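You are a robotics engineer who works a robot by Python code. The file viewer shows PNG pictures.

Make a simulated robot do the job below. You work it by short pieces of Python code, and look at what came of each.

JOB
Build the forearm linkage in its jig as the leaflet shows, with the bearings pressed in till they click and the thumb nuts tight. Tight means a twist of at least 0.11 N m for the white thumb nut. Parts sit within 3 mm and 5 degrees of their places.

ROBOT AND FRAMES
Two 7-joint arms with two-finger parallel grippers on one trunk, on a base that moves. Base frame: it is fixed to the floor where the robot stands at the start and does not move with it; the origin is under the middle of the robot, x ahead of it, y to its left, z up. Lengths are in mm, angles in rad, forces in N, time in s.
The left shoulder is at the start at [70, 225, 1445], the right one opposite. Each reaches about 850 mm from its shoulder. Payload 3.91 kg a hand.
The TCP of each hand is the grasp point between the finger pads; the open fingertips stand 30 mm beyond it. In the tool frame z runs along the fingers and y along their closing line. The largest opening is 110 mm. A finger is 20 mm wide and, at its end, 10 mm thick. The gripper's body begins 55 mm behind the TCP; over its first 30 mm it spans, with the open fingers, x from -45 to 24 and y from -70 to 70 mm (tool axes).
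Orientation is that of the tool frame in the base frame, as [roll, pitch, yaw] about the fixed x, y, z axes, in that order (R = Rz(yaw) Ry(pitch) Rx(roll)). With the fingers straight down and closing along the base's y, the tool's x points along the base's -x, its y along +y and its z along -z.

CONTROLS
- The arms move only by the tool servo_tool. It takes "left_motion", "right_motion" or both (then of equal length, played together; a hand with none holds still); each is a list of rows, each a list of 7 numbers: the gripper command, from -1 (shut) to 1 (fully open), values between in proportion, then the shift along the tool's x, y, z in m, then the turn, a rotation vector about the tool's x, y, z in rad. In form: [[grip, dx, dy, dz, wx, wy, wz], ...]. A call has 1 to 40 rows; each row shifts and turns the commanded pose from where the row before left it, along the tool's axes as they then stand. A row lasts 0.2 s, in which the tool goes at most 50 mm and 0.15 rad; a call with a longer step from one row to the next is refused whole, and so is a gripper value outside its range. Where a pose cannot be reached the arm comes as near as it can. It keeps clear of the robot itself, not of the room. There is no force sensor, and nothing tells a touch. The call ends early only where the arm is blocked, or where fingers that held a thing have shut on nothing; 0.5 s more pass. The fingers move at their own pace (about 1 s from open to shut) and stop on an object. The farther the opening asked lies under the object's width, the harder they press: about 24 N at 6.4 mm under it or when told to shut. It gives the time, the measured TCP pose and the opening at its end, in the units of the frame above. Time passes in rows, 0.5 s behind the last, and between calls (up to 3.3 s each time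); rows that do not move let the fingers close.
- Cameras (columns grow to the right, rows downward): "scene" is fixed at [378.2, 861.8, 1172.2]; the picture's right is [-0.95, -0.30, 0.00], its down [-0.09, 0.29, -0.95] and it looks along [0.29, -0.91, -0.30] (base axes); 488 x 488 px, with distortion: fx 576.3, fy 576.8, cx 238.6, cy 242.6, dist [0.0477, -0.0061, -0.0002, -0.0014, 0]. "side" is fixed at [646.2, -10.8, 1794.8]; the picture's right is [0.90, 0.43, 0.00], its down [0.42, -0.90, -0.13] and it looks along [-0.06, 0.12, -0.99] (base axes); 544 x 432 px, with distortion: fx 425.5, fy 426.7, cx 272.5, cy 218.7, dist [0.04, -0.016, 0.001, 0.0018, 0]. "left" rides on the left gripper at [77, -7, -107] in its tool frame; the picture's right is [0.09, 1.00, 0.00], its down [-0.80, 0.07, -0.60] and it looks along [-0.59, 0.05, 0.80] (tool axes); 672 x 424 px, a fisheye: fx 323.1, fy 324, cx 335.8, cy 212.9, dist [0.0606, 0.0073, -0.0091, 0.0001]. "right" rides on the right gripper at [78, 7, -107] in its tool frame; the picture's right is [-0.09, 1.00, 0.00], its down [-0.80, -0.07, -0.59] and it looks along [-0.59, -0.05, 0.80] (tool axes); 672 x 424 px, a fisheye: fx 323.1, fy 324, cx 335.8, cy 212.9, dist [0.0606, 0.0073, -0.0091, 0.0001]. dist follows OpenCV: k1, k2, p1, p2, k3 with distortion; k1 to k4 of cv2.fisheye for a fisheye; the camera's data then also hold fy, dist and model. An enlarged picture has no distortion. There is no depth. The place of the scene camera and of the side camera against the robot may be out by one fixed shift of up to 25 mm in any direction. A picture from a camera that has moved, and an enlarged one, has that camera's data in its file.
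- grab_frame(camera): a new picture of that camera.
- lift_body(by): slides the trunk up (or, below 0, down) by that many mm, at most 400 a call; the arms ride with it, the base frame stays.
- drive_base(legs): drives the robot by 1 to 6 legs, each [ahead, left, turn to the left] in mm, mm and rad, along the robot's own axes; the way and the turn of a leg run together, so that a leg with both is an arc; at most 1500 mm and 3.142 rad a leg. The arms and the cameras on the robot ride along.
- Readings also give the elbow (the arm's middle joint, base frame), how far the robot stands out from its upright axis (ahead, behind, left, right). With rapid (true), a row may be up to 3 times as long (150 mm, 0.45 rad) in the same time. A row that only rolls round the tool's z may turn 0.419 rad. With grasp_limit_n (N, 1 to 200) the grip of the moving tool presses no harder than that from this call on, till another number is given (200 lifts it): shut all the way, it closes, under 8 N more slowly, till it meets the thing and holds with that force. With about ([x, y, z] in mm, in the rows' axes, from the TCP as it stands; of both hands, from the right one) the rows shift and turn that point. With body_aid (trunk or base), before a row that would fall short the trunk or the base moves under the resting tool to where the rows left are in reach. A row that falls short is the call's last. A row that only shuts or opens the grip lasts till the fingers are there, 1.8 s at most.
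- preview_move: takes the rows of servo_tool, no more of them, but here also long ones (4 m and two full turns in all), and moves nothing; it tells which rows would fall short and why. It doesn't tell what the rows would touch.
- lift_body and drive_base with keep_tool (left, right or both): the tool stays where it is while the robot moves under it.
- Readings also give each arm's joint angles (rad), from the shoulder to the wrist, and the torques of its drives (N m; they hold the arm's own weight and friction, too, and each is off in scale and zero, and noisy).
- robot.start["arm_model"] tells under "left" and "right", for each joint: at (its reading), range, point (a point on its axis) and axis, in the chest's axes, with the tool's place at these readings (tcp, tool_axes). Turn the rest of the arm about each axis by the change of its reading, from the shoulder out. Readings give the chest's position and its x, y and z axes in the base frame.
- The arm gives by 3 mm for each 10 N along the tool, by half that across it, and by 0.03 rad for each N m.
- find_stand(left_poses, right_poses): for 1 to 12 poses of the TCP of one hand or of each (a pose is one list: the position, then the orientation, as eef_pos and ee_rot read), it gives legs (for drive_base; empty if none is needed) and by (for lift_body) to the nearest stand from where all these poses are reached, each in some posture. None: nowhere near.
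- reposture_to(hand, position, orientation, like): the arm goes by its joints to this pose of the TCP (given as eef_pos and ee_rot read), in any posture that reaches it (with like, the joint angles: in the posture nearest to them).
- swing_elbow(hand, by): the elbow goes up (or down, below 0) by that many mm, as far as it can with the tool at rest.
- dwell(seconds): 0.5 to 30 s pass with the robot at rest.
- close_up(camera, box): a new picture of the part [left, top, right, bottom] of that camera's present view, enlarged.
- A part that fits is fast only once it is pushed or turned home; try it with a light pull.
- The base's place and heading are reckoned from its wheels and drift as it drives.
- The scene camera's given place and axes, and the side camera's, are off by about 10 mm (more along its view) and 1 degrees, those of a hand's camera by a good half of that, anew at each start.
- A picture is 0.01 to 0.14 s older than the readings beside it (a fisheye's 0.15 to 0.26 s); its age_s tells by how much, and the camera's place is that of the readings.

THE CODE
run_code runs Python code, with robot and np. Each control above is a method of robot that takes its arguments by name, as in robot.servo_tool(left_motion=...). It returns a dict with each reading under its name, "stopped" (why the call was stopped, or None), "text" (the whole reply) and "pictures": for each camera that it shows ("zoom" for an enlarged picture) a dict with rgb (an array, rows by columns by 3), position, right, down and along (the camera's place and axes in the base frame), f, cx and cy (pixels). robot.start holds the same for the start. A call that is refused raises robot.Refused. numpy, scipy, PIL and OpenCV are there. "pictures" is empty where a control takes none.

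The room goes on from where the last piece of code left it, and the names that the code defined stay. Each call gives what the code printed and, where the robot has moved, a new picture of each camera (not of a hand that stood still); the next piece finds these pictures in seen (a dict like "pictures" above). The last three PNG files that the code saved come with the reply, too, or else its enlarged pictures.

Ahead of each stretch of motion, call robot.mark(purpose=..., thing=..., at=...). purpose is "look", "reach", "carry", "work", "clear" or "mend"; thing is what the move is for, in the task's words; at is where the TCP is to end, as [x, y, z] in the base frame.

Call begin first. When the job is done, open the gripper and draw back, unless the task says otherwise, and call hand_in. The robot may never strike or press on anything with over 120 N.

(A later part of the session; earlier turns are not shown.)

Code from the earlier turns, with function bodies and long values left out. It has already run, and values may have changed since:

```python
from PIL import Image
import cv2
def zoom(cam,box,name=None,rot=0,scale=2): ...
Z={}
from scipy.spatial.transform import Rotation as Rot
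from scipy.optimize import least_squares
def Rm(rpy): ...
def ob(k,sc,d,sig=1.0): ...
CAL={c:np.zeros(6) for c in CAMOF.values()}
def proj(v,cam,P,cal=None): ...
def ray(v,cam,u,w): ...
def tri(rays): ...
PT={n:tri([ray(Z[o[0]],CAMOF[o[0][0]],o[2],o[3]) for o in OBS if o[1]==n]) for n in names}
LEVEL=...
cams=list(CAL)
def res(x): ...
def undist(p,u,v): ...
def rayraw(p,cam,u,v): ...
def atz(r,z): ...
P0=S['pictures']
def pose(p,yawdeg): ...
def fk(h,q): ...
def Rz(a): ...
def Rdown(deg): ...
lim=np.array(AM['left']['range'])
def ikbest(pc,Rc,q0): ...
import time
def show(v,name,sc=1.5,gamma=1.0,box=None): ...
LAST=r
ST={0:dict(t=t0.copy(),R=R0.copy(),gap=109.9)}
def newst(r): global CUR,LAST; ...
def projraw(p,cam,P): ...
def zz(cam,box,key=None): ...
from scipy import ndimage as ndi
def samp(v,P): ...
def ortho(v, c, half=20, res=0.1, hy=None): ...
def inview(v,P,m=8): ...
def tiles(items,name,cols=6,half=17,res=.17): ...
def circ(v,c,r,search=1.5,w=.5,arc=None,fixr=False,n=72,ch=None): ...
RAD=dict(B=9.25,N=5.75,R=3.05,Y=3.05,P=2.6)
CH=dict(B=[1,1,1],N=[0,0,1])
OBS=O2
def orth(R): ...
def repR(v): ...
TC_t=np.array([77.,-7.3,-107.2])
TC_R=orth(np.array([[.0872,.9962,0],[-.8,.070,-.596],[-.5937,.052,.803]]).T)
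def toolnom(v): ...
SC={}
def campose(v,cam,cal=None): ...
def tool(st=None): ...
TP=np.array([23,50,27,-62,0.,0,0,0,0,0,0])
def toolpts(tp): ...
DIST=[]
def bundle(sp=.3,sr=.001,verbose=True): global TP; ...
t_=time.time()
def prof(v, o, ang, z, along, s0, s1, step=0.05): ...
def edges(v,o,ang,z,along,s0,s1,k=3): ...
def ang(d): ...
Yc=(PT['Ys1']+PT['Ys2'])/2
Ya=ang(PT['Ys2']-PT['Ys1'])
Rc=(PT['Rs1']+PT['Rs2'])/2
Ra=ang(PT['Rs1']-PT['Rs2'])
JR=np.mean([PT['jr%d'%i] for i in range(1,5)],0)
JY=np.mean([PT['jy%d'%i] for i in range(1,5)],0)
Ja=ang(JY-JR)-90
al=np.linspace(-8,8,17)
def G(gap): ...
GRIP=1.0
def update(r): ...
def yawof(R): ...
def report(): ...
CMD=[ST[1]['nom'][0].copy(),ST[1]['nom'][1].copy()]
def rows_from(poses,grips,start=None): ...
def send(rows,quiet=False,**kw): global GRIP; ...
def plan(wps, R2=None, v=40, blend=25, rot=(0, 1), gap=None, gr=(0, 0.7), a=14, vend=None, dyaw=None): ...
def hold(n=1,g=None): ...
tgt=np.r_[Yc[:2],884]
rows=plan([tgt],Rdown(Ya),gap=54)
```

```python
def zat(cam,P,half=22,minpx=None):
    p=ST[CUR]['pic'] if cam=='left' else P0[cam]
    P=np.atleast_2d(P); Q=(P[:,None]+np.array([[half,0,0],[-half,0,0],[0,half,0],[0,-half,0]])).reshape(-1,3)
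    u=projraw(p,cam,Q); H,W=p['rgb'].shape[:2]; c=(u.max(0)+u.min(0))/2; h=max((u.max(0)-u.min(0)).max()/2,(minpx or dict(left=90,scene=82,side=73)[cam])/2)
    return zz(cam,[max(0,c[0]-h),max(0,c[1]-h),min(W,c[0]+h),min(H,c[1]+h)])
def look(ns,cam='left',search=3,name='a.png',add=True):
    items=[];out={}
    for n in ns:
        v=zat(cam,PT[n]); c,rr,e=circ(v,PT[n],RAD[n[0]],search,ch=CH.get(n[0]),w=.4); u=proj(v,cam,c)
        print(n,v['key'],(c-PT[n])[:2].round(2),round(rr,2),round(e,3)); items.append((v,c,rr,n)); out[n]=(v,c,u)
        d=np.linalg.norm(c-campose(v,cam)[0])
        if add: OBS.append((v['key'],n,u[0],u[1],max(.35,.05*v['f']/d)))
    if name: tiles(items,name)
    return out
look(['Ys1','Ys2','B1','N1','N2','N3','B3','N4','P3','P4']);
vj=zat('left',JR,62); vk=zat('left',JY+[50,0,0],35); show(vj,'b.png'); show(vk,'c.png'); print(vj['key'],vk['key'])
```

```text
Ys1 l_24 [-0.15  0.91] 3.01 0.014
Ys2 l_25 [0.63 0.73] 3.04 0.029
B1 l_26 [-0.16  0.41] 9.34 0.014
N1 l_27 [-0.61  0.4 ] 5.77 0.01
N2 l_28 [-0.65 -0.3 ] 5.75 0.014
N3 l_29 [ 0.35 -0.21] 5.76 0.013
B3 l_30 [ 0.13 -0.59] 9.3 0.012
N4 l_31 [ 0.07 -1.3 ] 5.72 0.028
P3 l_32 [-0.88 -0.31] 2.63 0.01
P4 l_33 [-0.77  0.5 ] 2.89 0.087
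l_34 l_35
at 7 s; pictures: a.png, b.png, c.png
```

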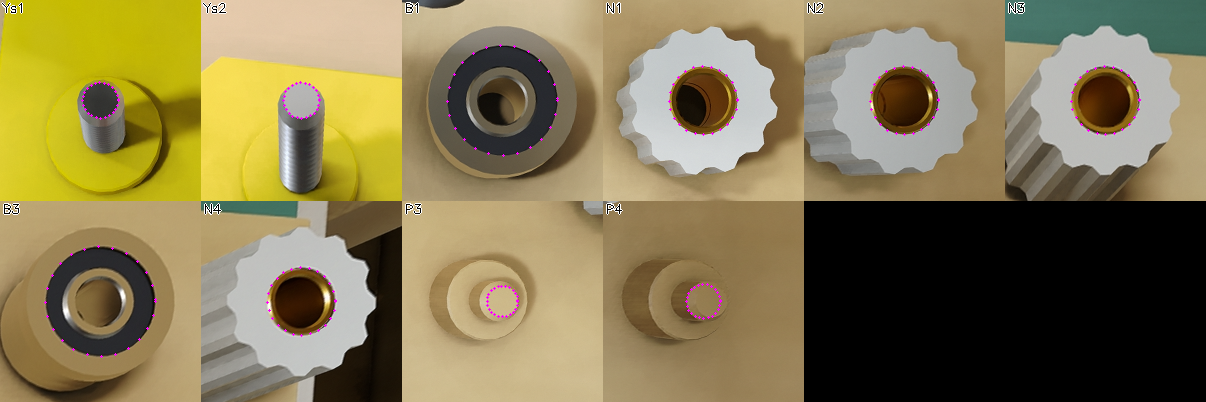

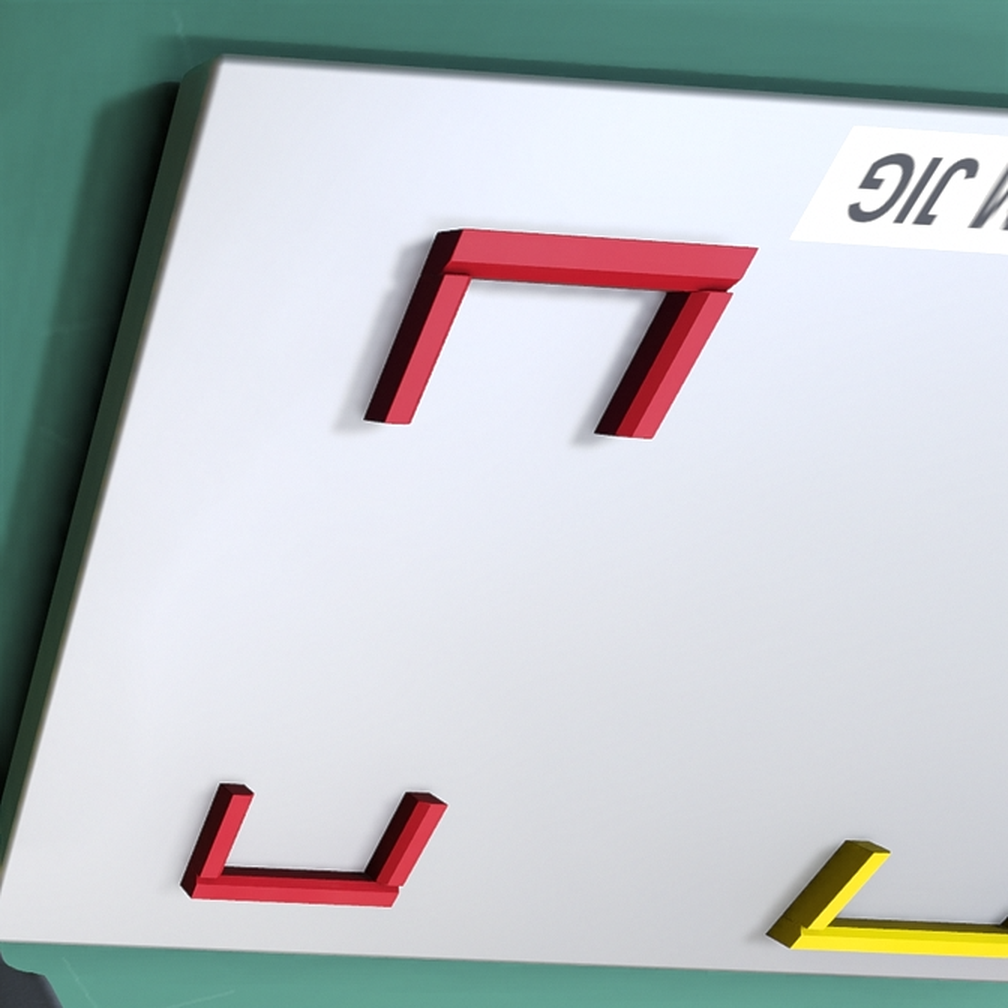

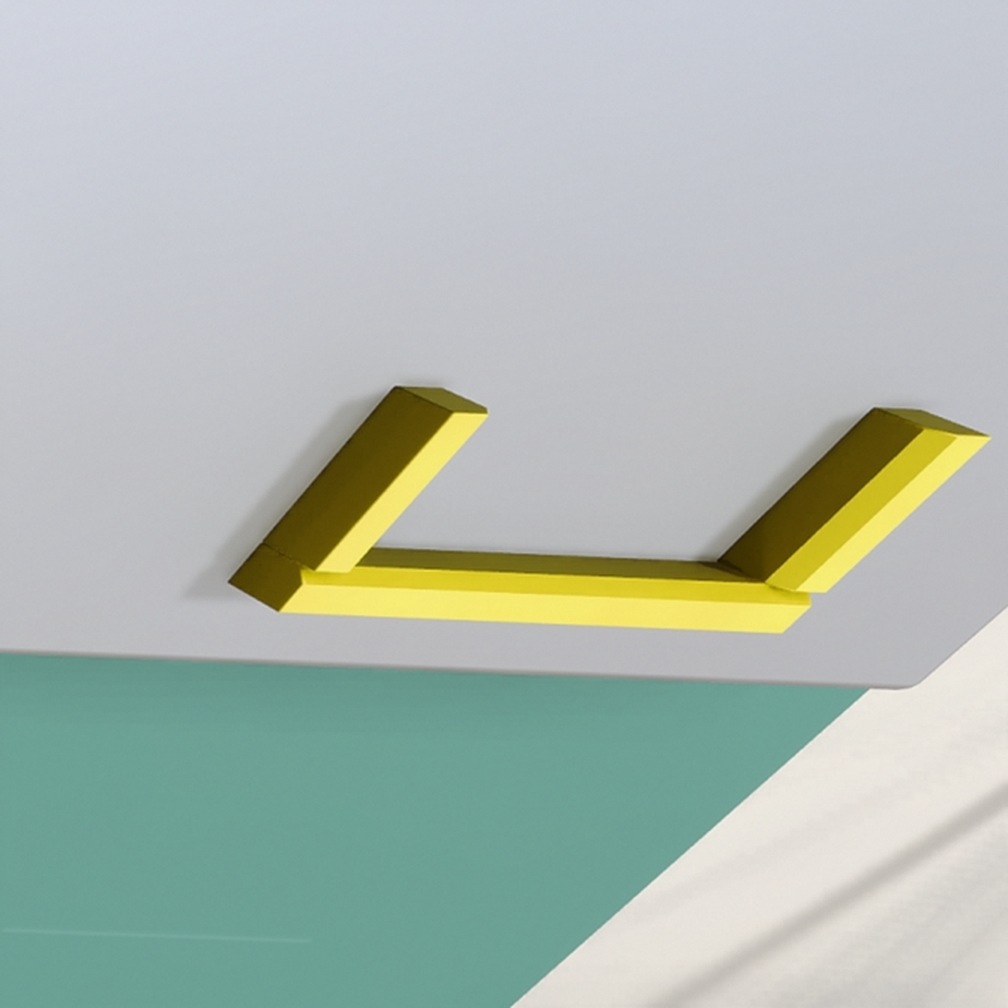

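```python
OBS=[o for o in OBS if o[0]!='l_33']
ob('l_34',1.5,dict(jr2=(463,229),jr1=(758,248),jr4=(192,899),jr3=(392,907),jy4=(789,948),jl1=(851,126),jl2=(789,239)))
ob('l_35',1.5,dict(jy4=(280,611),jy3=(783,633)))
def screws(name='b.png'):
    t,R=tool(); tp=toolpts(TP); P=np.array([t+R@tp['T%d'%i] for i in range(1,5)]); v=zat('scene',P,10); u=proj(v,'scene',P); T=[]
    for i in range(4):
        T.append(cv2.resize(cv2.getRectSubPix(v['rgb'],(25,25),(float(u[i,0]),float(u[i,1]))),(250,250),interpolation=cv2.INTER_CUBIC))
    show(np.hstack(T),name,1,.7); return v,u
bundle(); vs,us=screws()
Yc=(PT['Ys1']+PT['Ys2'])/2; Ya=ang(PT['Ys2']-PT['Ys1']); print(Yc,Ya,tool()[0],yawof(tool()[1]),PT['lab1'],PT['jl1'],PT['jr1'],np.linalg.norm(PT['Rs1']-PT['Rs2']))
```

```text
side [-12.099  -3.499   6.567] [-7.146 -2.126 -0.525]
scene [ 2.057 18.901 -1.349] [12.541  6.265 -7.317]
left [-4.197 -2.026 -2.527] [-3.947  2.392 -1.773]
right [-1.465  0.354  0.514] [-3.593 -5.872 -3.702]
TP [ 23.899  45.73   25.125 -64.291   0.755   0.071  -0.109  -0.001] [-0.254  0.102 -0.201]
st 0 [-0.813 -1.974  0.221] [-0.901  1.228 -8.131] reading-nom [ 1.537  0.605 -0.465]
st 1 [-0.274  0.31   0.565] [ 2.022 -0.633  0.168] reading-nom [-0.362  0.687 -0.303]
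st 2 [ 0.288 -0.3   -1.251] [-1.22  -0.208  0.207] reading-nom [ 1.016  0.738 -1.238]
rms 0.4826978633978735
[743.648  78.724 843.536] -6.557959963878475 [743.272  79.362 883.387] -6.5993111428213735 [572.906 111.02  810.68 ] [645.351 233.798 816.58 ] [658.176 224.319 822.21 ] 62.02789179947551
at 7 s; pictures: b.png
```

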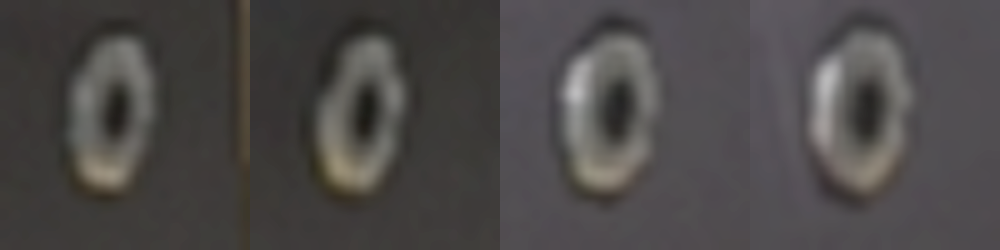

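```python
def addscrews(v,u):
    g=v['rgb'].astype(np.float32).mean(2); gg=ndi.gaussian_filter(g,.9); ds=[]
    for i in range(4):
        a=np.arange(-3,3.01,.1); X,Y=np.meshgrid(u[i,0]+a*.8,u[i,1]+a); m=ndi.map_coordinates(gg,[Y,X],order=3); j=np.unravel_index(m.argmin(),m.shape)
        ds.append([X[j]-u[i,0],Y[j]-u[i,1]]); OBS.append((v['key'],'T%d'%(i+1),X[j],Y[j],.6))
    print(np.round(ds,1).tolist())
addscrews(vs,us)
import inspect
def bundle(sp=.55,sr=.0015,verbose=True,keep=None):
    global TP
    oo=[o for o in OBS if (o[1] in PT or o[1][0] in 'TF') and (keep is None or keep(o))]
    nm=sorted({o[1] for o in oo if o[1] in PT}); sts=sorted({Z[o[0]]['st'] for o in oo if Z[o[0]]['cam']=='left' or o[1][0] in 'TF'})
    byv={}
    for o in oo: byv.setdefault(o[0],[]).append(o)
    a=24+11; b=a+6*len(sts)
    def setx(x):
        global TP
        for i,c in enumerate(cams): CAL[c]=x[6*i:6*i+6]
        TP=x[24:a]
        for i,s in enumerate(sts): SC[s]=x[a+6*i:a+6*i+6]
        for i,n in enumerate(nm): PT[n]=x[b+3*i:b+3*i+3]
    grp={}
    for o in oo:
        v=Z[o[0]]; grp.setdefault((v['cam'],v['st']),[]).append(o)
    GD={g:(Z[L[0][0]],np.array([[(o[2]-Z[o[0]]['cx'])/Z[o[0]]['f'],(o[3]-Z[o[0]]['cy'])/Z[o[0]]['f']] for o in L]),np.array([Z[o[0]]['f']/o[4] for o in L])[:,None]) for g,L in grp.items()}
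    x0=np.concatenate([CAL[c] for c in cams]+[TP]+[SC.get(s,np.zeros(6)) for s in sts]+[PT[n] for n in nm])
    def res(x):
        setx(x); tp=toolpts(TP); r=[]
        for g,L in grp.items():
            v,uv,w=GD[g]
            if any(o[1] in tp for o in L): t,R=tool(v['st'])
            P=np.array([t+R@tp[o[1]] if o[1] in tp else PT[o[1]] for o in L]); ct,cR=campose(v,v['cam']); q=(P-ct)@cR
            r.append(((q[:,:2]/q[:,2:]-uv)*w).ravel())
        for c in cams:
            s1,s2=(18,.015) if c in('side','scene') else (3.5,.007)
            r+=[CAL[c][:3]/s1,CAL[c][3:]/s2]
        for s in sts: r.append((SC[s]-np.r_[(ST[s]['t']-ST[s]['nom'][0])/2,0,0,0])/(np.array([5,5,.6,.002,.002,.01]) if s==0 else np.r_[[sp]*3,[sr]*3]))
        r+=[TP[4:5]/.3,TP[5:8]/.7,TP[8:]/.001]
        for g in LEVEL:
            z=np.array([PT[n][2] for n in g]); r.append((z-z.mean())/.05)
        for p,q,p2,q2 in DIST: r.append([(np.linalg.norm(PT[p]-PT[q])-np.linalg.norm(PT[p2]-PT[q2]))/.03])
        r.append([(np.linalg.norm(PT['Rs1']-PT['Rs2'])-62)/.02])
        r.append((x[b:]-x0[b:])/50)
        return np.concatenate(r)
    so=least_squares(res,x0,x_scale='jac',loss='soft_l1',f_scale=1.5,max_nfev=30); setx(so.x.copy())
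    L=[o for k in grp for o in grp[k]]; rr=so.fun[:2*len(L)].reshape(-1,2)
    if verbose:
        for c in cams[:3]: print(c,CAL[c][:3],CAL[c][3:]*1000)
        print('TP',TP[:8],TP[8:]*1000)
        for s in sts[-8:]: print('st',s,SC[s][:3],SC[s][3:]*1000,'reading-nom',ST[s]['t']-ST[s]['nom'][0])
    print('rms',np.sqrt((rr**2).mean()))
    for o,e in zip(L,rr):
        if np.abs(e).max()>3: print('  out',o[:2],e*o[4])
def true(st=None):
    t,R=tool(st); return t+R@TP[5:8],R@Rot.from_rotvec(TP[8:]).as_matrix()
def sync():
    t,R=true(); print('true',t.round(2),'yaw %.2f'%yawof(R),'tilt',(R[:2,2]*1000).round(1),'true-cmd',(t-CMD[0]).round(2)); CMD[0]=t.copy(); CMD[1]=R.copy()
bundle(verbose=False); sync()
Yc=(PT['Ys1']+PT['Ys2'])/2; ZB=PT['Ys1'][2]-33; print(Yc,ZB)
rows=plan([np.r_[Yc[:2],ZB+34]],Rdown(Ya),v=16,a=10,rot=(0,.5))
send(rows+hold(1)+hold(1,G(34)));
```

```text
[[-0.8, -1.1], [-0.9, -1.1], [-0.7, -1.5], [-0.7, -1.5]]
rms 0.5042575923810672
true [743.51  79.81 883.34] yaw -6.61 tilt [0.2 0.8] true-cmd [-0.75  1.35 -0.66]
[743.985  79.266 843.407] 810.399383126861
st3 t=8.7 stop=None nom [742.43  78.29 845.28] yaw -6.55 tilt [-2.8  2. ] nom-cmd [-1.55 -0.97  0.88] read-nom [ 1.5 -0.9  0.6] gap 43.6 
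   q [ 0.084  0.017  0.344  1.508 -0.532 -1.595  0.515] tau [10.33  2.39 -0.47  9.51 -0.05 -0.01  0.06] chest z 1345.9
at 9 s; pictures: scene, left, side
```

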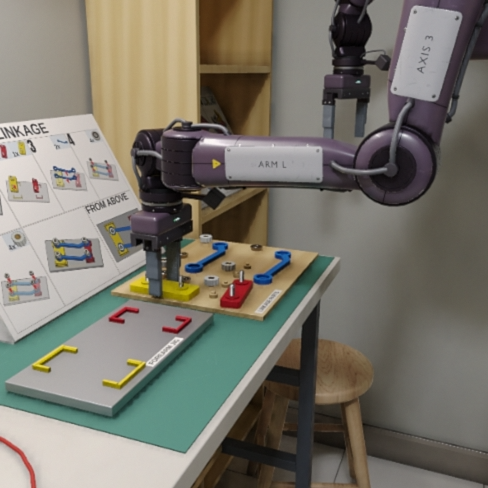

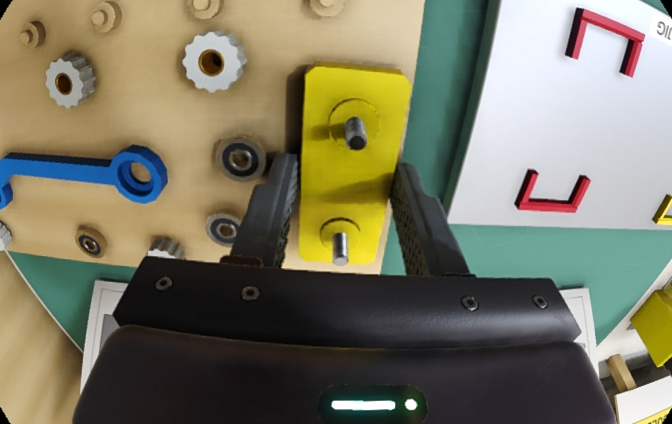

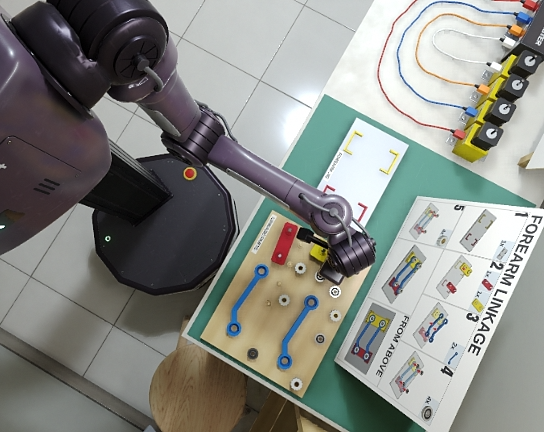

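```python
def locate(st=None,sp=.6,sr=.0015):
    st=CUR if st is None else st; tp=toolpts(TP)
    L=[o for o in OBS if Z[o[0]]['st']==st and ((Z[o[0]]['cam']=='left' and o[1] in PT) or (Z[o[0]]['cam']!='left' and o[1] in tp))]
    def res(x):
        SC[st]=x; t,R=tool(st)
        r=[(proj(Z[o[0]],Z[o[0]]['cam'],t+R@tp[o[1]] if o[1] in tp else PT[o[1]])-o[2:4])/o[4] for o in L]
        return np.concatenate(r+[(x-np.r_[(ST[st]['t']-ST[st]['nom'][0])/2,0,0,0])/np.r_[[sp]*3,[sr]*3]])
    so=least_squares(res,SC.get(st,np.zeros(6)),x_scale=[1,1,1,.003,.003,.003]); so=least_squares(res,so.x,x_scale=[1,1,1,.003,.003,.003],loss='soft_l1'); SC[st]=so.x.copy()
    rr=so.fun[:2*len(L)].reshape(-1,2); t,R=true(st)
    print('locate n',len(L),'rms %.2f'%(np.sqrt((rr**2).mean()) if len(L) else 0),[(o[1],e.round(1)) for o,e in zip(L,rr) if np.abs(e).max()>3],'true',t.round(2),'yaw %.2f'%yawof(R),'tilt',(R[:2,2]*1000).round(1),'true-cmd',(t-CMD[0]).round(2))
def totool(P): t,R=true(); return (np.asarray(P)-t)@R
def fromtool(p): t,R=true(); return t+np.asarray(p)@R.T
look(['B1','N1','N2','B3','P3']); locate(); addscrews(*screws()); bundle(); locate()
o=look(['Ys1','Ys2'],add=False,name='b.png'); HY=np.array([totool(o[n][1]) for n in ['Ys1','Ys2']]); print(HY,HY.mean(0))
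v=zat('scene',Yc-[0,0,15],50); show(v,'c.png',2)
```

```text
B1 l_37 [-0.97 -0.08] 9.22 0.014
N1 l_38 [-0.87 -0.11] 5.71 0.01
N2 l_39 [-0.79  0.01] 5.7 0.017
B3 l_40 [-0.93  0.32] 9.2 0.012
P3 l_41 [-0.78 -0.13] 2.61 0.015
locate n 5 rms 0.34 [] true [743.29  78.52 845.47] yaw -6.63 tilt [-2.1  1.8] true-cmd [-0.7  -0.75  1.07]
[[-0.7, 1.4], [-0.6, 1.2], [-0.8, 1.6], [-0.8, 1.6]]
side [-10.708  -2.64    7.025] [-6.095 -3.024  0.114]
scene [ 1.118 19.269 -0.507] [12.809  6.818 -6.998]
left [-3.874 -1.877 -2.341] [-3.475  1.293 -1.328]
TP [ 23.777  45.716  25.116 -64.2     0.723  -0.009   0.104  -0.014] [-0.005  0.093  0.043]
st 0 [-0.45  -1.65   0.031] [-0.862  0.441 -8.023] reading-nom [ 1.537  0.605 -0.465]
st 1 [-0.289  0.527  0.518] [ 2.69  -1.519  0.605] reading-nom [-0.362  0.687 -0.303]
st 2 [ 0.495 -0.196 -1.172] [-0.484  0.196  0.584] reading-nom [ 1.016  0.738 -1.238]
st 3 [ 0.885 -0.115  0.043] [-1.522  0.105 -0.996] reading-nom [ 1.47  -0.891  0.619]
rms 0.5036342592435731
locate n 9 rms 0.38 [] true [743.33  78.28 845.33] yaw -6.61 tilt [-3.   0.5] true-cmd [-0.65 -0.99  0.94]
Ys1 l_43 [0.07 0.03] 2.97 0.012
Ys2 l_44 [-0.12  0.01] 2.99 0.026
[[ 30.375   0.823   1.884]
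 [-31.433   0.787   1.686]] [-0.529  0.805  1.785]
at 9 s; pictures: a.png, b.png, c.png
```

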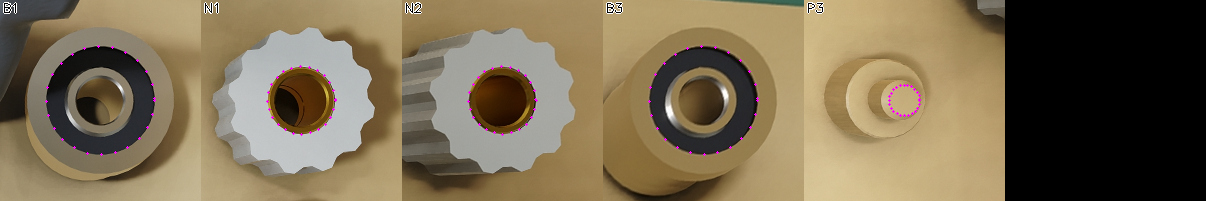

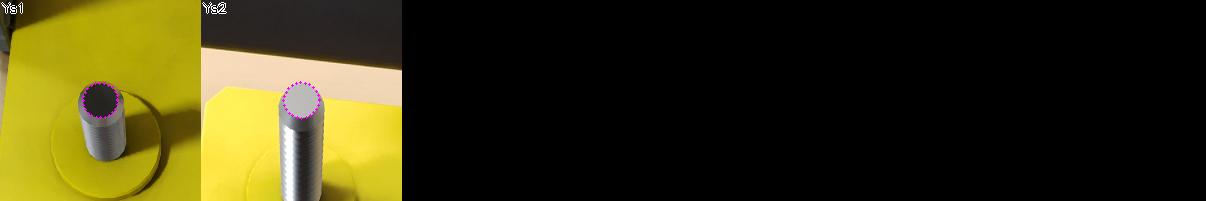

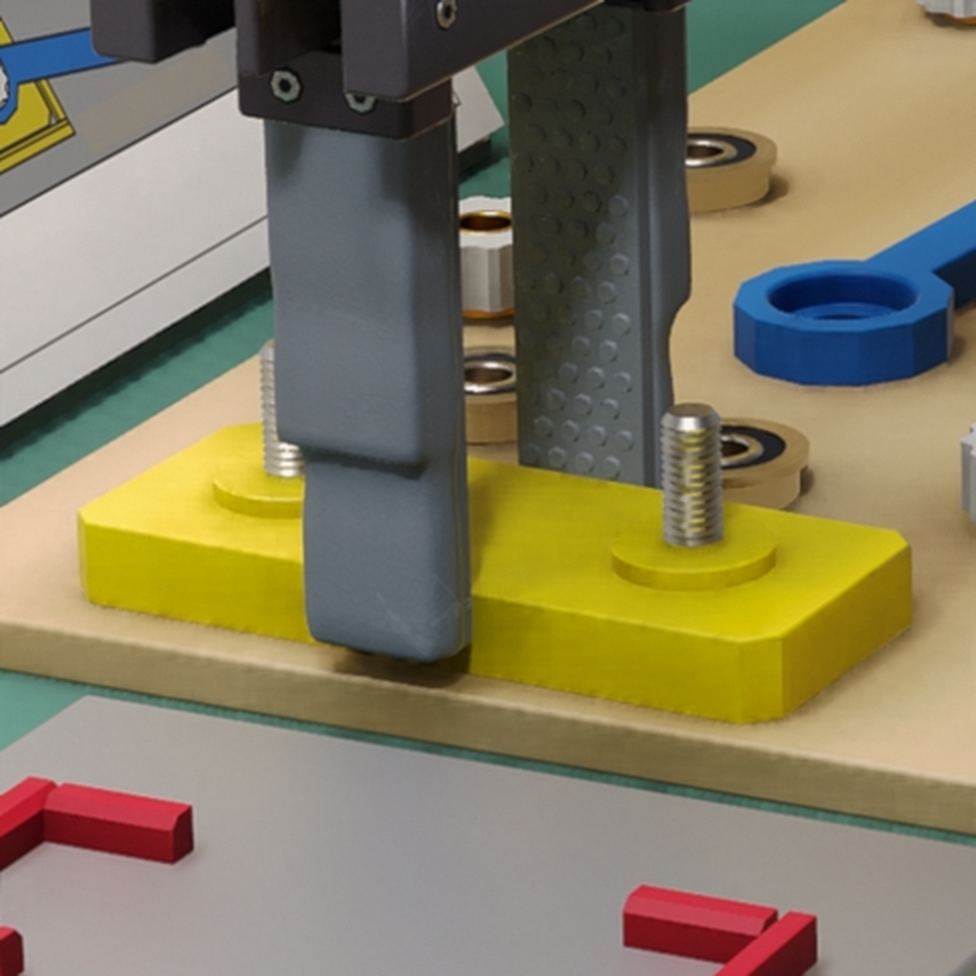

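```python
def jig():
    global JR,JY,Ja,ZJ
    JR=np.mean([PT['jr%d'%i] for i in range(1,5)],0); JY=np.mean([PT['jy%d'%i] for i in range(1,5)],0); Ja=ang(JY-JR)-90; ZJ=PT['jl1'][2]-.1; print('JR',JR,'JY',JY,Ja,ZJ,np.linalg.norm(JY-JR))
jig(); sync()
Rt=Rdown(Ja); seatY=np.r_[JY[:2],ZJ+33]-Rt@HY.mean(0); print(seatY)
robot.mark(purpose='carry',thing='yellow block',at=seatY.tolist())
rows=plan([CMD[0]+[0,0,42],seatY+[0,0,36],seatY+[0,0,11]],Rt,blend=30,rot=(.15,.8)); print(len(rows))
send(rows);
va=zat('left',np.r_[JY[:2]+[-50,4],822],36); vb=zat('left',JR,62); vc=zat('scene',JY,66); show(va,'a.png'); show(vb,'b.png'); show(vc,'c.png',2); print(va['key'],vb['key'],vc['key'])
```

```text
JR [710.09  199.478 822.286] JY [720.509 338.901 822.285] -4.273494477313136 816.5766304616902 139.81147312964626
true [743.33  78.28 845.33] yaw -6.61 tilt [-3.   0.5] true-cmd [-0.65 -0.99  0.94]
[719.921 338.137 851.362]
11
st4 t=10.7 stop=stopped in row 6 (left hand): the arm was blocked (arm near the robot's body); the commanded pose is now the measured one nom [736.98 139.21 887.73] yaw -5.78 tilt [0.4 1. ] nom-cmd [  17.06 -198.93   25.37] read-nom [ 1.6  0.3 -1.3] gap 43.3 
   q [ 0.143 -0.079  0.672  1.627 -0.918 -1.758  0.588] tau [10.04  3.26 -1.14  9.96 -0.11  0.04  0.07] chest z 1344.7
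t: 10.7
left_eef_pos: [738.6, 139.5, 886.4]
left_ee_rot: [3.138, 0.003, 3.041]
left_finger_gap: 43.3
left_joint angles: [0.143, -0.079, 0.672, 1.627, -0.918, -1.758, 0.588]
left_joint torques: [10.04, 3.26, -1.14, 9.96, -0.11, 0.04, 0.07]
left_elbow: [398.5, 122.3, 1047.9]
left hand out of reach, approached as far as the arm can: row 5 (row 5: the arm would meet the robot's body; short by 17.0 mm and 0.0 rad)
right_eef_pos: [533.7, -396.1, 1039.9]
right_ee_rot: [3.14, -0.004, 2.699]
right_finger_gap: 110.3
right_joint angles: [1.752, 0.761, -1.936, 1.799, -1.307, 0.073, 2.597]
right_joint torques: [16.4, -0.37, 8.41, -0.24, 0.06, 0.11, -0.03]
right_elbow: [280.0, -520.6, 1378.6]
left joints allow a turn about the tool's z of: [0.0, -4.014]
trunk travel left (down, up): [-840.0, 100.0]
robot x, y, heading: [191.1, -14.5, -0.446]
stands out: [523.0, 265.0, 435.0, 495.0]
chest position: [197.3, -17.4, 1344.7]
chest axes: [[0.9035, -0.4286, -0.0043], [0.4286, 0.9035, 0.0007], [0.0036, -0.0025, 1.0]]
stopped in row 6 (left hand): the arm was blocked (arm near the robot's body); the commanded pose is now the measured one
l_46 l_47 c_48
at 11 s; pictures: scene, left, side, a.png, b.png, c.png
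```

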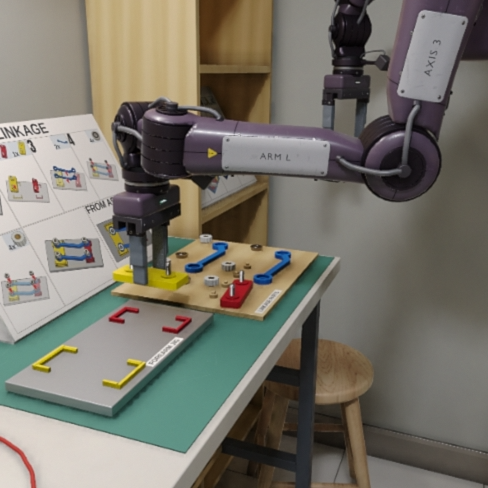

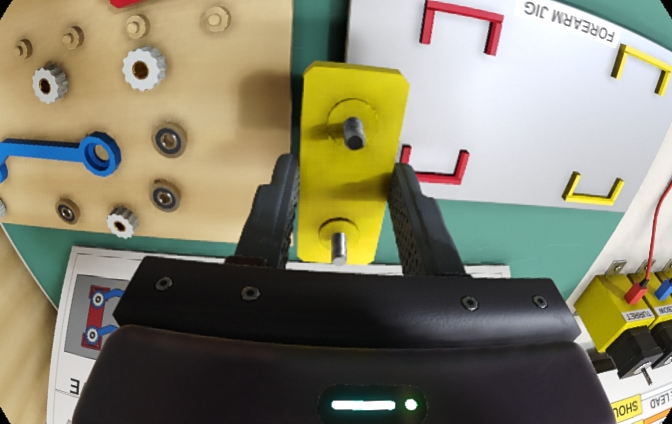

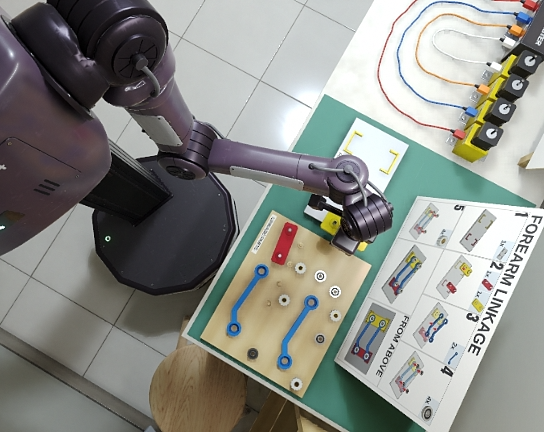

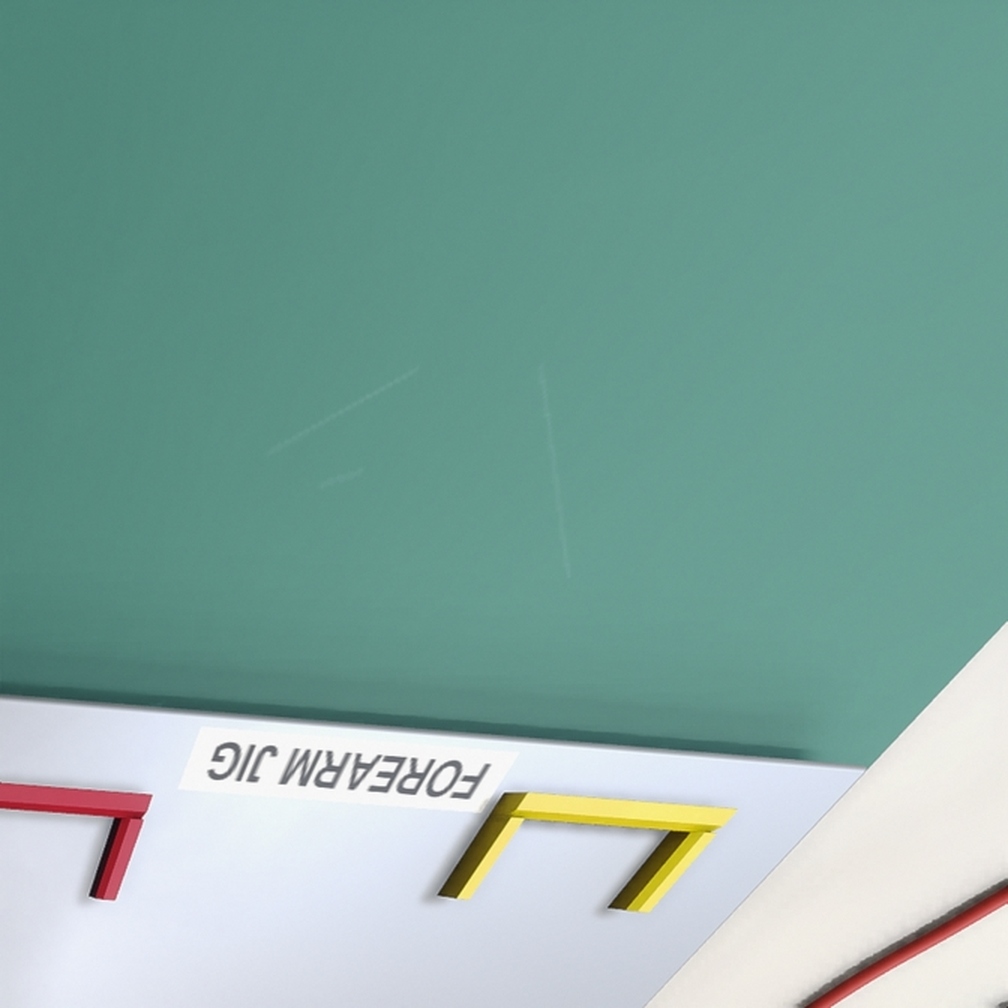

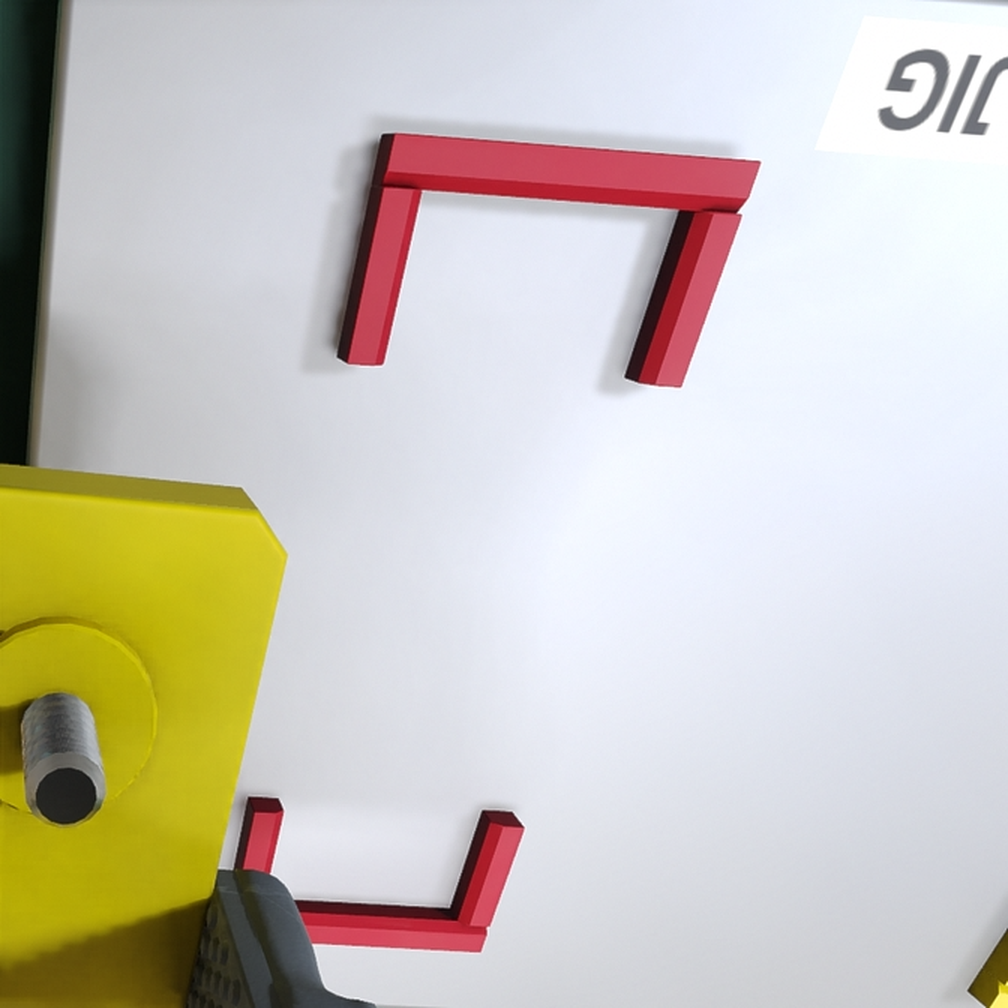

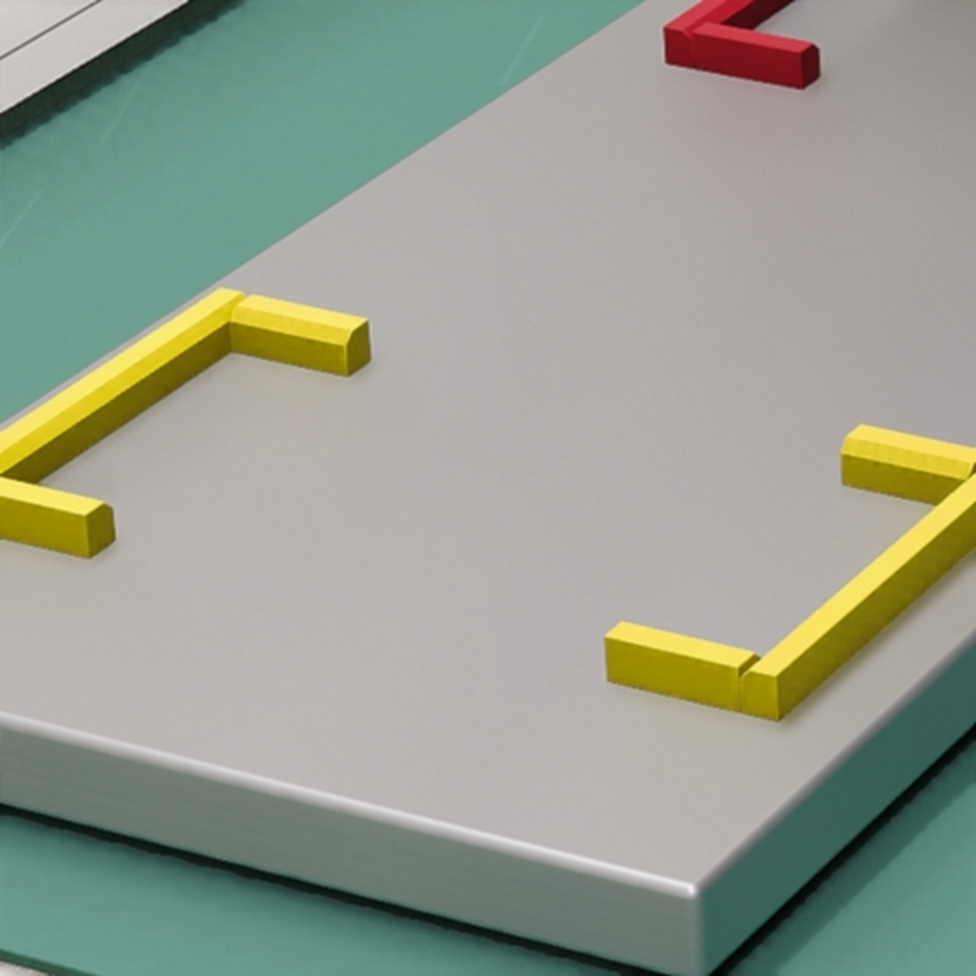

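```python
ob('l_47',1.5,dict(jr2=(394,133),jr1=(761,161),jr3=(481,952),jl1=(864,15),jl2=(816,150)),1.5)
ob('l_46',1.5,dict(jr1=(153,795),jy2=(524,793),jy1=(739,809),jl1=(201,726),jl2=(177,789),jl3=(520,753)))
CMD[0],CMD[1]=ST[CUR]['nom'][0].copy(),ST[CUR]['nom'][1].copy()
look(['B1','B2','N1','N3','N2','P1'],name=None); locate(); addscrews(*screws()); locate(); sync()
def segd(p,a,b): t=np.clip((p-a)@(b-a)/((b-a)@(b-a)),0,1); return np.linalg.norm(p-a-t*(b-a))
def camclear(q):
    p,R,pts,_=fk('left',q); c=p+R@[77,-7,-107]; return segd(c,pts[3],pts[4]),segd(c,pts[4],pts[5])
for s in range(1,5): print(s,ST[s]['q'],camclear(ST[s]['q']))
Rb=np.array(LAST['chest axes']).T; cb=np.array(LAST['chest position'])
def jac(q):
    p,R,pts,ax=fk('left',q); return p,R,np.vstack([np.cross(ax,p-pts).T,ax.T*300])
def track(q,pc,Rc,it=8):
    for _ in range(it):
        p,R,J=jac(q); e=np.r_[pc-p,Rot.from_matrix(Rc@R.T).as_rotvec()*300]; q=q+np.linalg.pinv(J)@e
    return q
q=ST[CUR]['q'].copy(); pc,Rc,_=jac(q)
for sgn in (1,-1):
    q=ST[CUR]['q'].copy(); prev=None
    for i in range(130):
        n=np.linalg.svd(jac(q)[2])[2][-1]
        n=n*(np.sign(n[1])*sgn if prev is None else np.sign(n@prev)); prev=n; q=track(q+.04*n,pc,Rc,3)
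        if i%8==7: print(sgn,q.round(2),(Rb@fk('left',q)[2][3]+cb).round(0),np.round(camclear(q)))
        if np.any(q<lim[:,0]-.15) or np.any(q>lim[:,1]+.15): print('lim',q); break
pv=robot.preview_move(left_motion=plan([seatY+[0,0,36],seatY+[0,0,11]],Rt)); print(pv)
```

```text
B1 l_49 [-0.02 -0.14] 9.22 0.013
B2 l_50 [-0.12  0.04] 9.21 0.014
N1 l_51 [ 0.01 -0.27] 5.7 0.015
N3 l_52 [-0.23  0.29] 5.67 0.016
N2 l_53 [0.11 0.11] 5.66 0.023
P1 l_54 [ 0.04 -0.48] 2.59 0.007
locate n 17 rms 0.69 [] true [737.07 139.83 887.51] yaw -5.88 tilt [ 1.3 -2.7] true-cmd [ 0.09  0.62 -0.22]
[[0.3, 0.9], [0.3, 1.0], [0.7, 0.6], [1.0, 0.0]]
locate n 21 rms 0.72 [] true [737.01 139.82 887.47] yaw -5.87 tilt [ 1.9 -2.9] true-cmd [ 0.02  0.61 -0.26]
true [737.01 139.82 887.47] yaw -5.87 tilt [ 1.9 -2.9] true-cmd [ 0.02  0.61 -0.26]
1 [ 0.318 -0.082  0.145  1.445 -0.613 -1.784  0.49 ] (np.float64(76.11215994006058), np.float64(79.8973624312809))
2 [ 0.101 -0.038  0.401  1.616 -0.559 -1.712  0.485] (np.float64(82.41038466545298), np.float64(84.33185876270763))
3 [ 0.084  0.017  0.344  1.508 -0.532 -1.595  0.515] (np.float64(92.69523939648141), np.float64(92.59402277808066))
4 [ 0.143 -0.079  0.672  1.627 -0.918 -1.758  0.588] (np.float64(78.74489420391156), np.float64(85.49121775254667))
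1 [ 0.09 -0.06  0.6   1.66 -0.67 -1.73  0.41] [ 388.  134. 1048.] [77. 80.]
1 [ 0.05 -0.04  0.52  1.69 -0.42 -1.72  0.24] [ 381.  143. 1046.] [75. 76.]
1 [ 0.02 -0.02  0.45  1.7  -0.17 -1.71  0.06] [ 376.  152. 1045.] [73. 73.]
1 [ 0.01  0.02  0.37  1.7   0.09 -1.71 -0.12] [ 376.  161. 1045.] [72. 72.]
1 [ 0.01  0.05  0.3   1.69  0.34 -1.72 -0.29] [ 380.  170. 1046.] [73. 74.]
1 [ 0.02  0.09  0.22  1.67  0.59 -1.73 -0.47] [ 388.  178. 1047.] [74. 77.]
1 [ 0.04  0.14  0.15  1.64  0.84 -1.75 -0.64] [ 399.  187. 1049.] [76. 81.]
1 [ 0.07  0.19  0.07  1.6   1.09 -1.78 -0.82] [ 413.  195. 1053.] [76. 86.]
1 [ 0.1   0.26 -0.02  1.54  1.32 -1.83 -0.98] [ 429.  206. 1058.] [74. 90.]
1 [ 0.15  0.34 -0.13  1.48  1.55 -1.92 -1.11] [ 449.  222. 1067.] [69. 92.]
lim [ 0.163  0.381 -0.188  1.456  1.623 -1.971 -1.148]
-1 [ 0.21 -0.09  0.75  1.58 -1.16 -1.8   0.76] [ 414.  114. 1054.] [79. 91.]
-1 [ 0.28 -0.12  0.84  1.52 -1.4  -1.86  0.92] [ 430.  100. 1061.] [76. 94.]
-1 [ 0.38 -0.15  0.97  1.46 -1.61 -1.96  1.03] [ 448.   81. 1071.] [69. 95.]
lim [ 0.392 -0.159  0.99   1.452 -1.636 -1.979  1.043]
{'stopped': None, 'text': "left hand would fall short: row 3, 4, 5, 6, 7 (row 3: the arm would meet the robot's body; short by 32.0 mm and 0.0 rad; another posture of the arm reaches the last pose; with body_aid the robot looks for a place from which the rows are in reach)", 'left hand would fall short': "row 3, 4, 5, 6, 7 (row 3: the arm would meet the robot's body; short by 32.0 mm and 0.0 rad; another posture of the arm reaches the last pose; with body_aid the robot looks for a place from which the rows are in reach)", 'pictures': {}}
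at 11 s; pictures: scene, side, b.png
```

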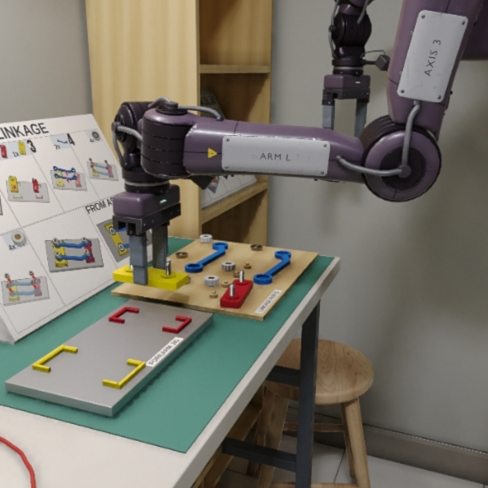

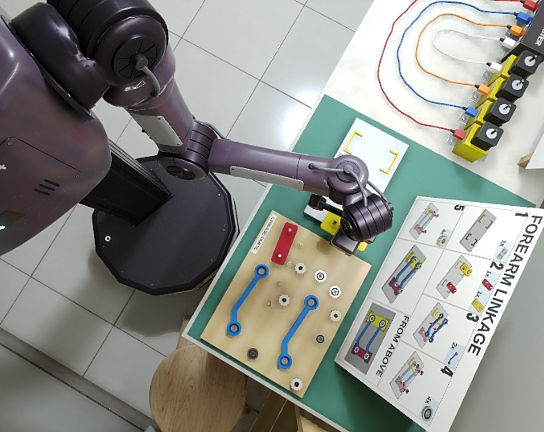

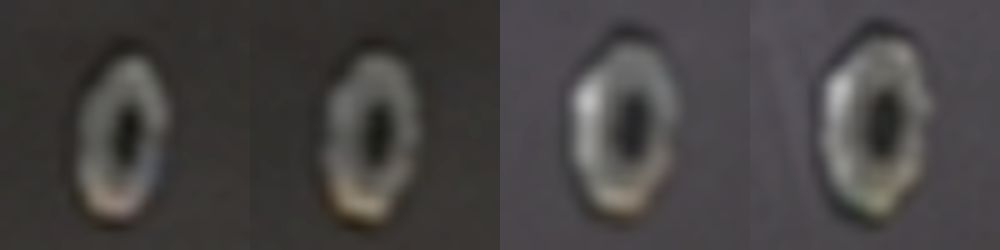

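```python
def tochest(p,R): return Rb.T@(np.array(p,float)-cb),Rb.T@R
def wfk(q): p,R,pts,_=fk('left',q); return Rb@p+cb,Rb@R,pts@Rb.T+cb
qs=ST[CUR]['q'].copy(); print(wfk(qs)[0])
goal=seatY+[0,0,50]; pc,Rc=tochest(goal,Rt)
q=track(np.array([.8,1.0,-.8,1.4,-.9,-.2,1.5]),pc,Rc,40); print(q,np.linalg.norm(fk('left',q)[0]-pc))
cands=[]
for sgn in (1,-1):
    q1=q.copy(); prev=None
    for i in range(100):
        n=np.linalg.svd(jac(q1)[2])[2][-1]; n=n*(np.sign(n[5])*sgn if prev is None else np.sign(n@prev)); prev=n; q1=track(q1+.04*n,pc,Rc,3)
        if i%6==0:
            path=[wfk(qs+(q1-qs)*s) for s in np.linspace(0,1,21)]; P=np.array([p[0] for p in path]); tl=max(np.degrees(np.arccos(-p[1][2,2])) for p in path)
            print(len(cands),q1.round(2),'elbow',wfk(q1)[2][3].round(0),'min',P.min(0).round(0),'max',P.max(0).round(0),'tilt',round(tl)); cands.append(q1.copy())
        if np.any(q1<lim[:,0]-.05) or np.any(q1>lim[:,1]+.05): print('lim',q1); break
```

```text
[735.478 141.032 888.53 ]
[ 0.215  1.538 -0.8    1.543 -0.985 -0.016  1.923] 8.038873388460929e-14
code27:12: RuntimeWarning: invalid value encountered in arccos
  path=[wfk(qs+(q1-qs)*s) for s in np.linspace(0,1,21)]; P=np.array([p[0] for p in path]); tl=max(np.degrees(np.arccos(-p[1][2,2])) for p in path)
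Traceback (most recent call last):
  File "code27", line 13, in <module>
    print(len(cands),q1.round(2),'elbow',wfk(q1)[2][3].round(0),'min',P.min(0).round(0),'max',P.max(0).round(0),'tilt',round(tl)); cands.append(q1.copy())
                                                                                                                       ~~~~~^^^^
ValueError: cannot convert float NaN to integer
at 11 s; pictures: none, as the robot has not moved
```

```python
cands=[]
for sgn in (1,-1):
    q1=q.copy(); prev=None
    for i in range(100):
        n=np.linalg.svd(jac(q1)[2])[2][-1]; n=n*(np.sign(n[5])*sgn if prev is None else np.sign(n@prev)); prev=n; q1=track(q1+.04*n,pc,Rc,3)
        if i%6==0:
            path=[wfk(qs+(q1-qs)*s) for s in np.linspace(0,1,21)]; P=np.array([p[0] for p in path]); tl=max(np.degrees(np.arccos(min(1,-p[1][2,2]))) for p in path)
            print(len(cands),q1.round(2),'elbow',wfk(q1)[2][3].round(0),'min',P.min(0).round(0),'max',P.max(0).round(0),'tilt',round(tl)); cands.append(q1.copy())
        if np.any(q1<lim[:,0]-.05) or np.any(q1>lim[:,1]+.05): print('lim',q1); break
```

```text
0 [ 0.24  1.54 -0.83  1.54 -0.98 -0.02  1.92] elbow [ 497.  422. 1325.] min [720.  97. 889.] max [869. 338. 969.] tilt 32
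1 [ 0.41  1.54 -1.    1.54 -0.98 -0.01  1.93] elbow [ 498.  421. 1326.] min [720.  66. 889.] max [877. 338. 986.] tilt 34
2 [ 0.58  1.55 -1.17  1.55 -0.97 -0.01  1.93] elbow [ 499.  421. 1327.] min [720.  37. 889.] max [ 883.  338. 1004.] tilt 36
3 [ 0.74  1.55 -1.35  1.55 -0.97 -0.    1.94] elbow [ 499.  421. 1328.] min [720.   9. 889.] max [ 888.  338. 1023.] tilt 37
4 [ 0.91  1.55 -1.52  1.55 -0.96 -0.    1.94] elbow [ 500.  420. 1329.] min [720. -17. 889.] max [ 891.  338. 1042.] tilt 39
5 [ 1.08  1.55 -1.69  1.55 -0.96  0.    1.94] elbow [ 501.  420. 1330.] min [720. -41. 889.] max [ 894.  338. 1061.] tilt 41
6 [ 1.24  1.55 -1.86  1.55 -0.95  0.01  1.94] elbow [ 501.  420. 1331.] min [720. -64. 889.] max [ 895.  338. 1079.] tilt 43
7 [ 1.41  1.54 -2.03  1.55 -0.95  0.01  1.95] elbow [ 502.  419. 1332.] min [720. -85. 889.] max [ 895.  338. 1098.] tilt 45
8 [ 1.58  1.54 -2.21  1.55 -0.94  0.01  1.95] elbow [ 503.  419. 1333.] min [ 720. -104.  889.] max [ 895.  338. 1116.] tilt 47
9 [ 1.74  1.54 -2.38  1.55 -0.94  0.02  1.96] elbow [ 504.  419. 1335.] min [ 720. -122.  889.] max [ 895.  338. 1135.] tilt 49
10 [ 1.91  1.53 -2.55  1.55 -0.93  0.02  1.96] elbow [ 505.  418. 1337.] min [ 720. -141.  889.] max [ 901.  338. 1152.] tilt 51
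lim [ 1.99   1.524 -2.641  1.555 -0.919  0.028  1.969]
11 [ 0.19  1.54 -0.77  1.54 -0.99 -0.02  1.92] elbow [ 497.  422. 1324.] min [720. 108. 889.] max [865. 338. 963.] tilt 31
12 [ 0.02  1.53 -0.6   1.54 -1.   -0.02  1.91] elbow [ 496.  422. 1322.] min [720. 140. 889.] max [855. 338. 947.] tilt 29
13 [-0.14  1.52 -0.42  1.54 -1.01 -0.04  1.9 ] elbow [ 493.  423. 1318.] min [720. 141. 889.] max [844. 338. 932.] tilt 27
14 [-0.28  1.48 -0.24  1.53 -1.05 -0.06  1.88] elbow [ 489.  425. 1310.] min [720. 141. 889.] max [829. 338. 919.] tilt 25
15 [-0.37  1.41 -0.07  1.51 -1.12 -0.12  1.83] elbow [ 479.  426. 1292.] min [720. 141. 889.] max [814. 338. 907.] tilt 23
16 [-0.38  1.3   0.06  1.49 -1.22 -0.23  1.76] elbow [ 466.  425. 1263.] min [720. 141. 889.] max [802. 338. 901.] tilt 21
17 [-0.35  1.18  0.17  1.46 -1.33 -0.34  1.68] elbow [ 454.  419. 1233.] min [720. 141. 888.] max [792. 338. 901.] tilt 18
18 [-0.29  1.06  0.27  1.43 -1.43 -0.47  1.62] elbow [ 444.  408. 1203.] min [720. 141. 886.] max [784. 338. 901.] tilt 16
19 [-0.24  0.94  0.36  1.4  -1.53 -0.61  1.57] elbow [ 438.  392. 1175.] min [720. 141. 882.] max [777. 338. 901.] tilt 14
lim [-0.235  0.944  0.361  1.401 -1.525 -0.609  1.565]
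at 11 s; pictures: none, as the robot has not moved
```

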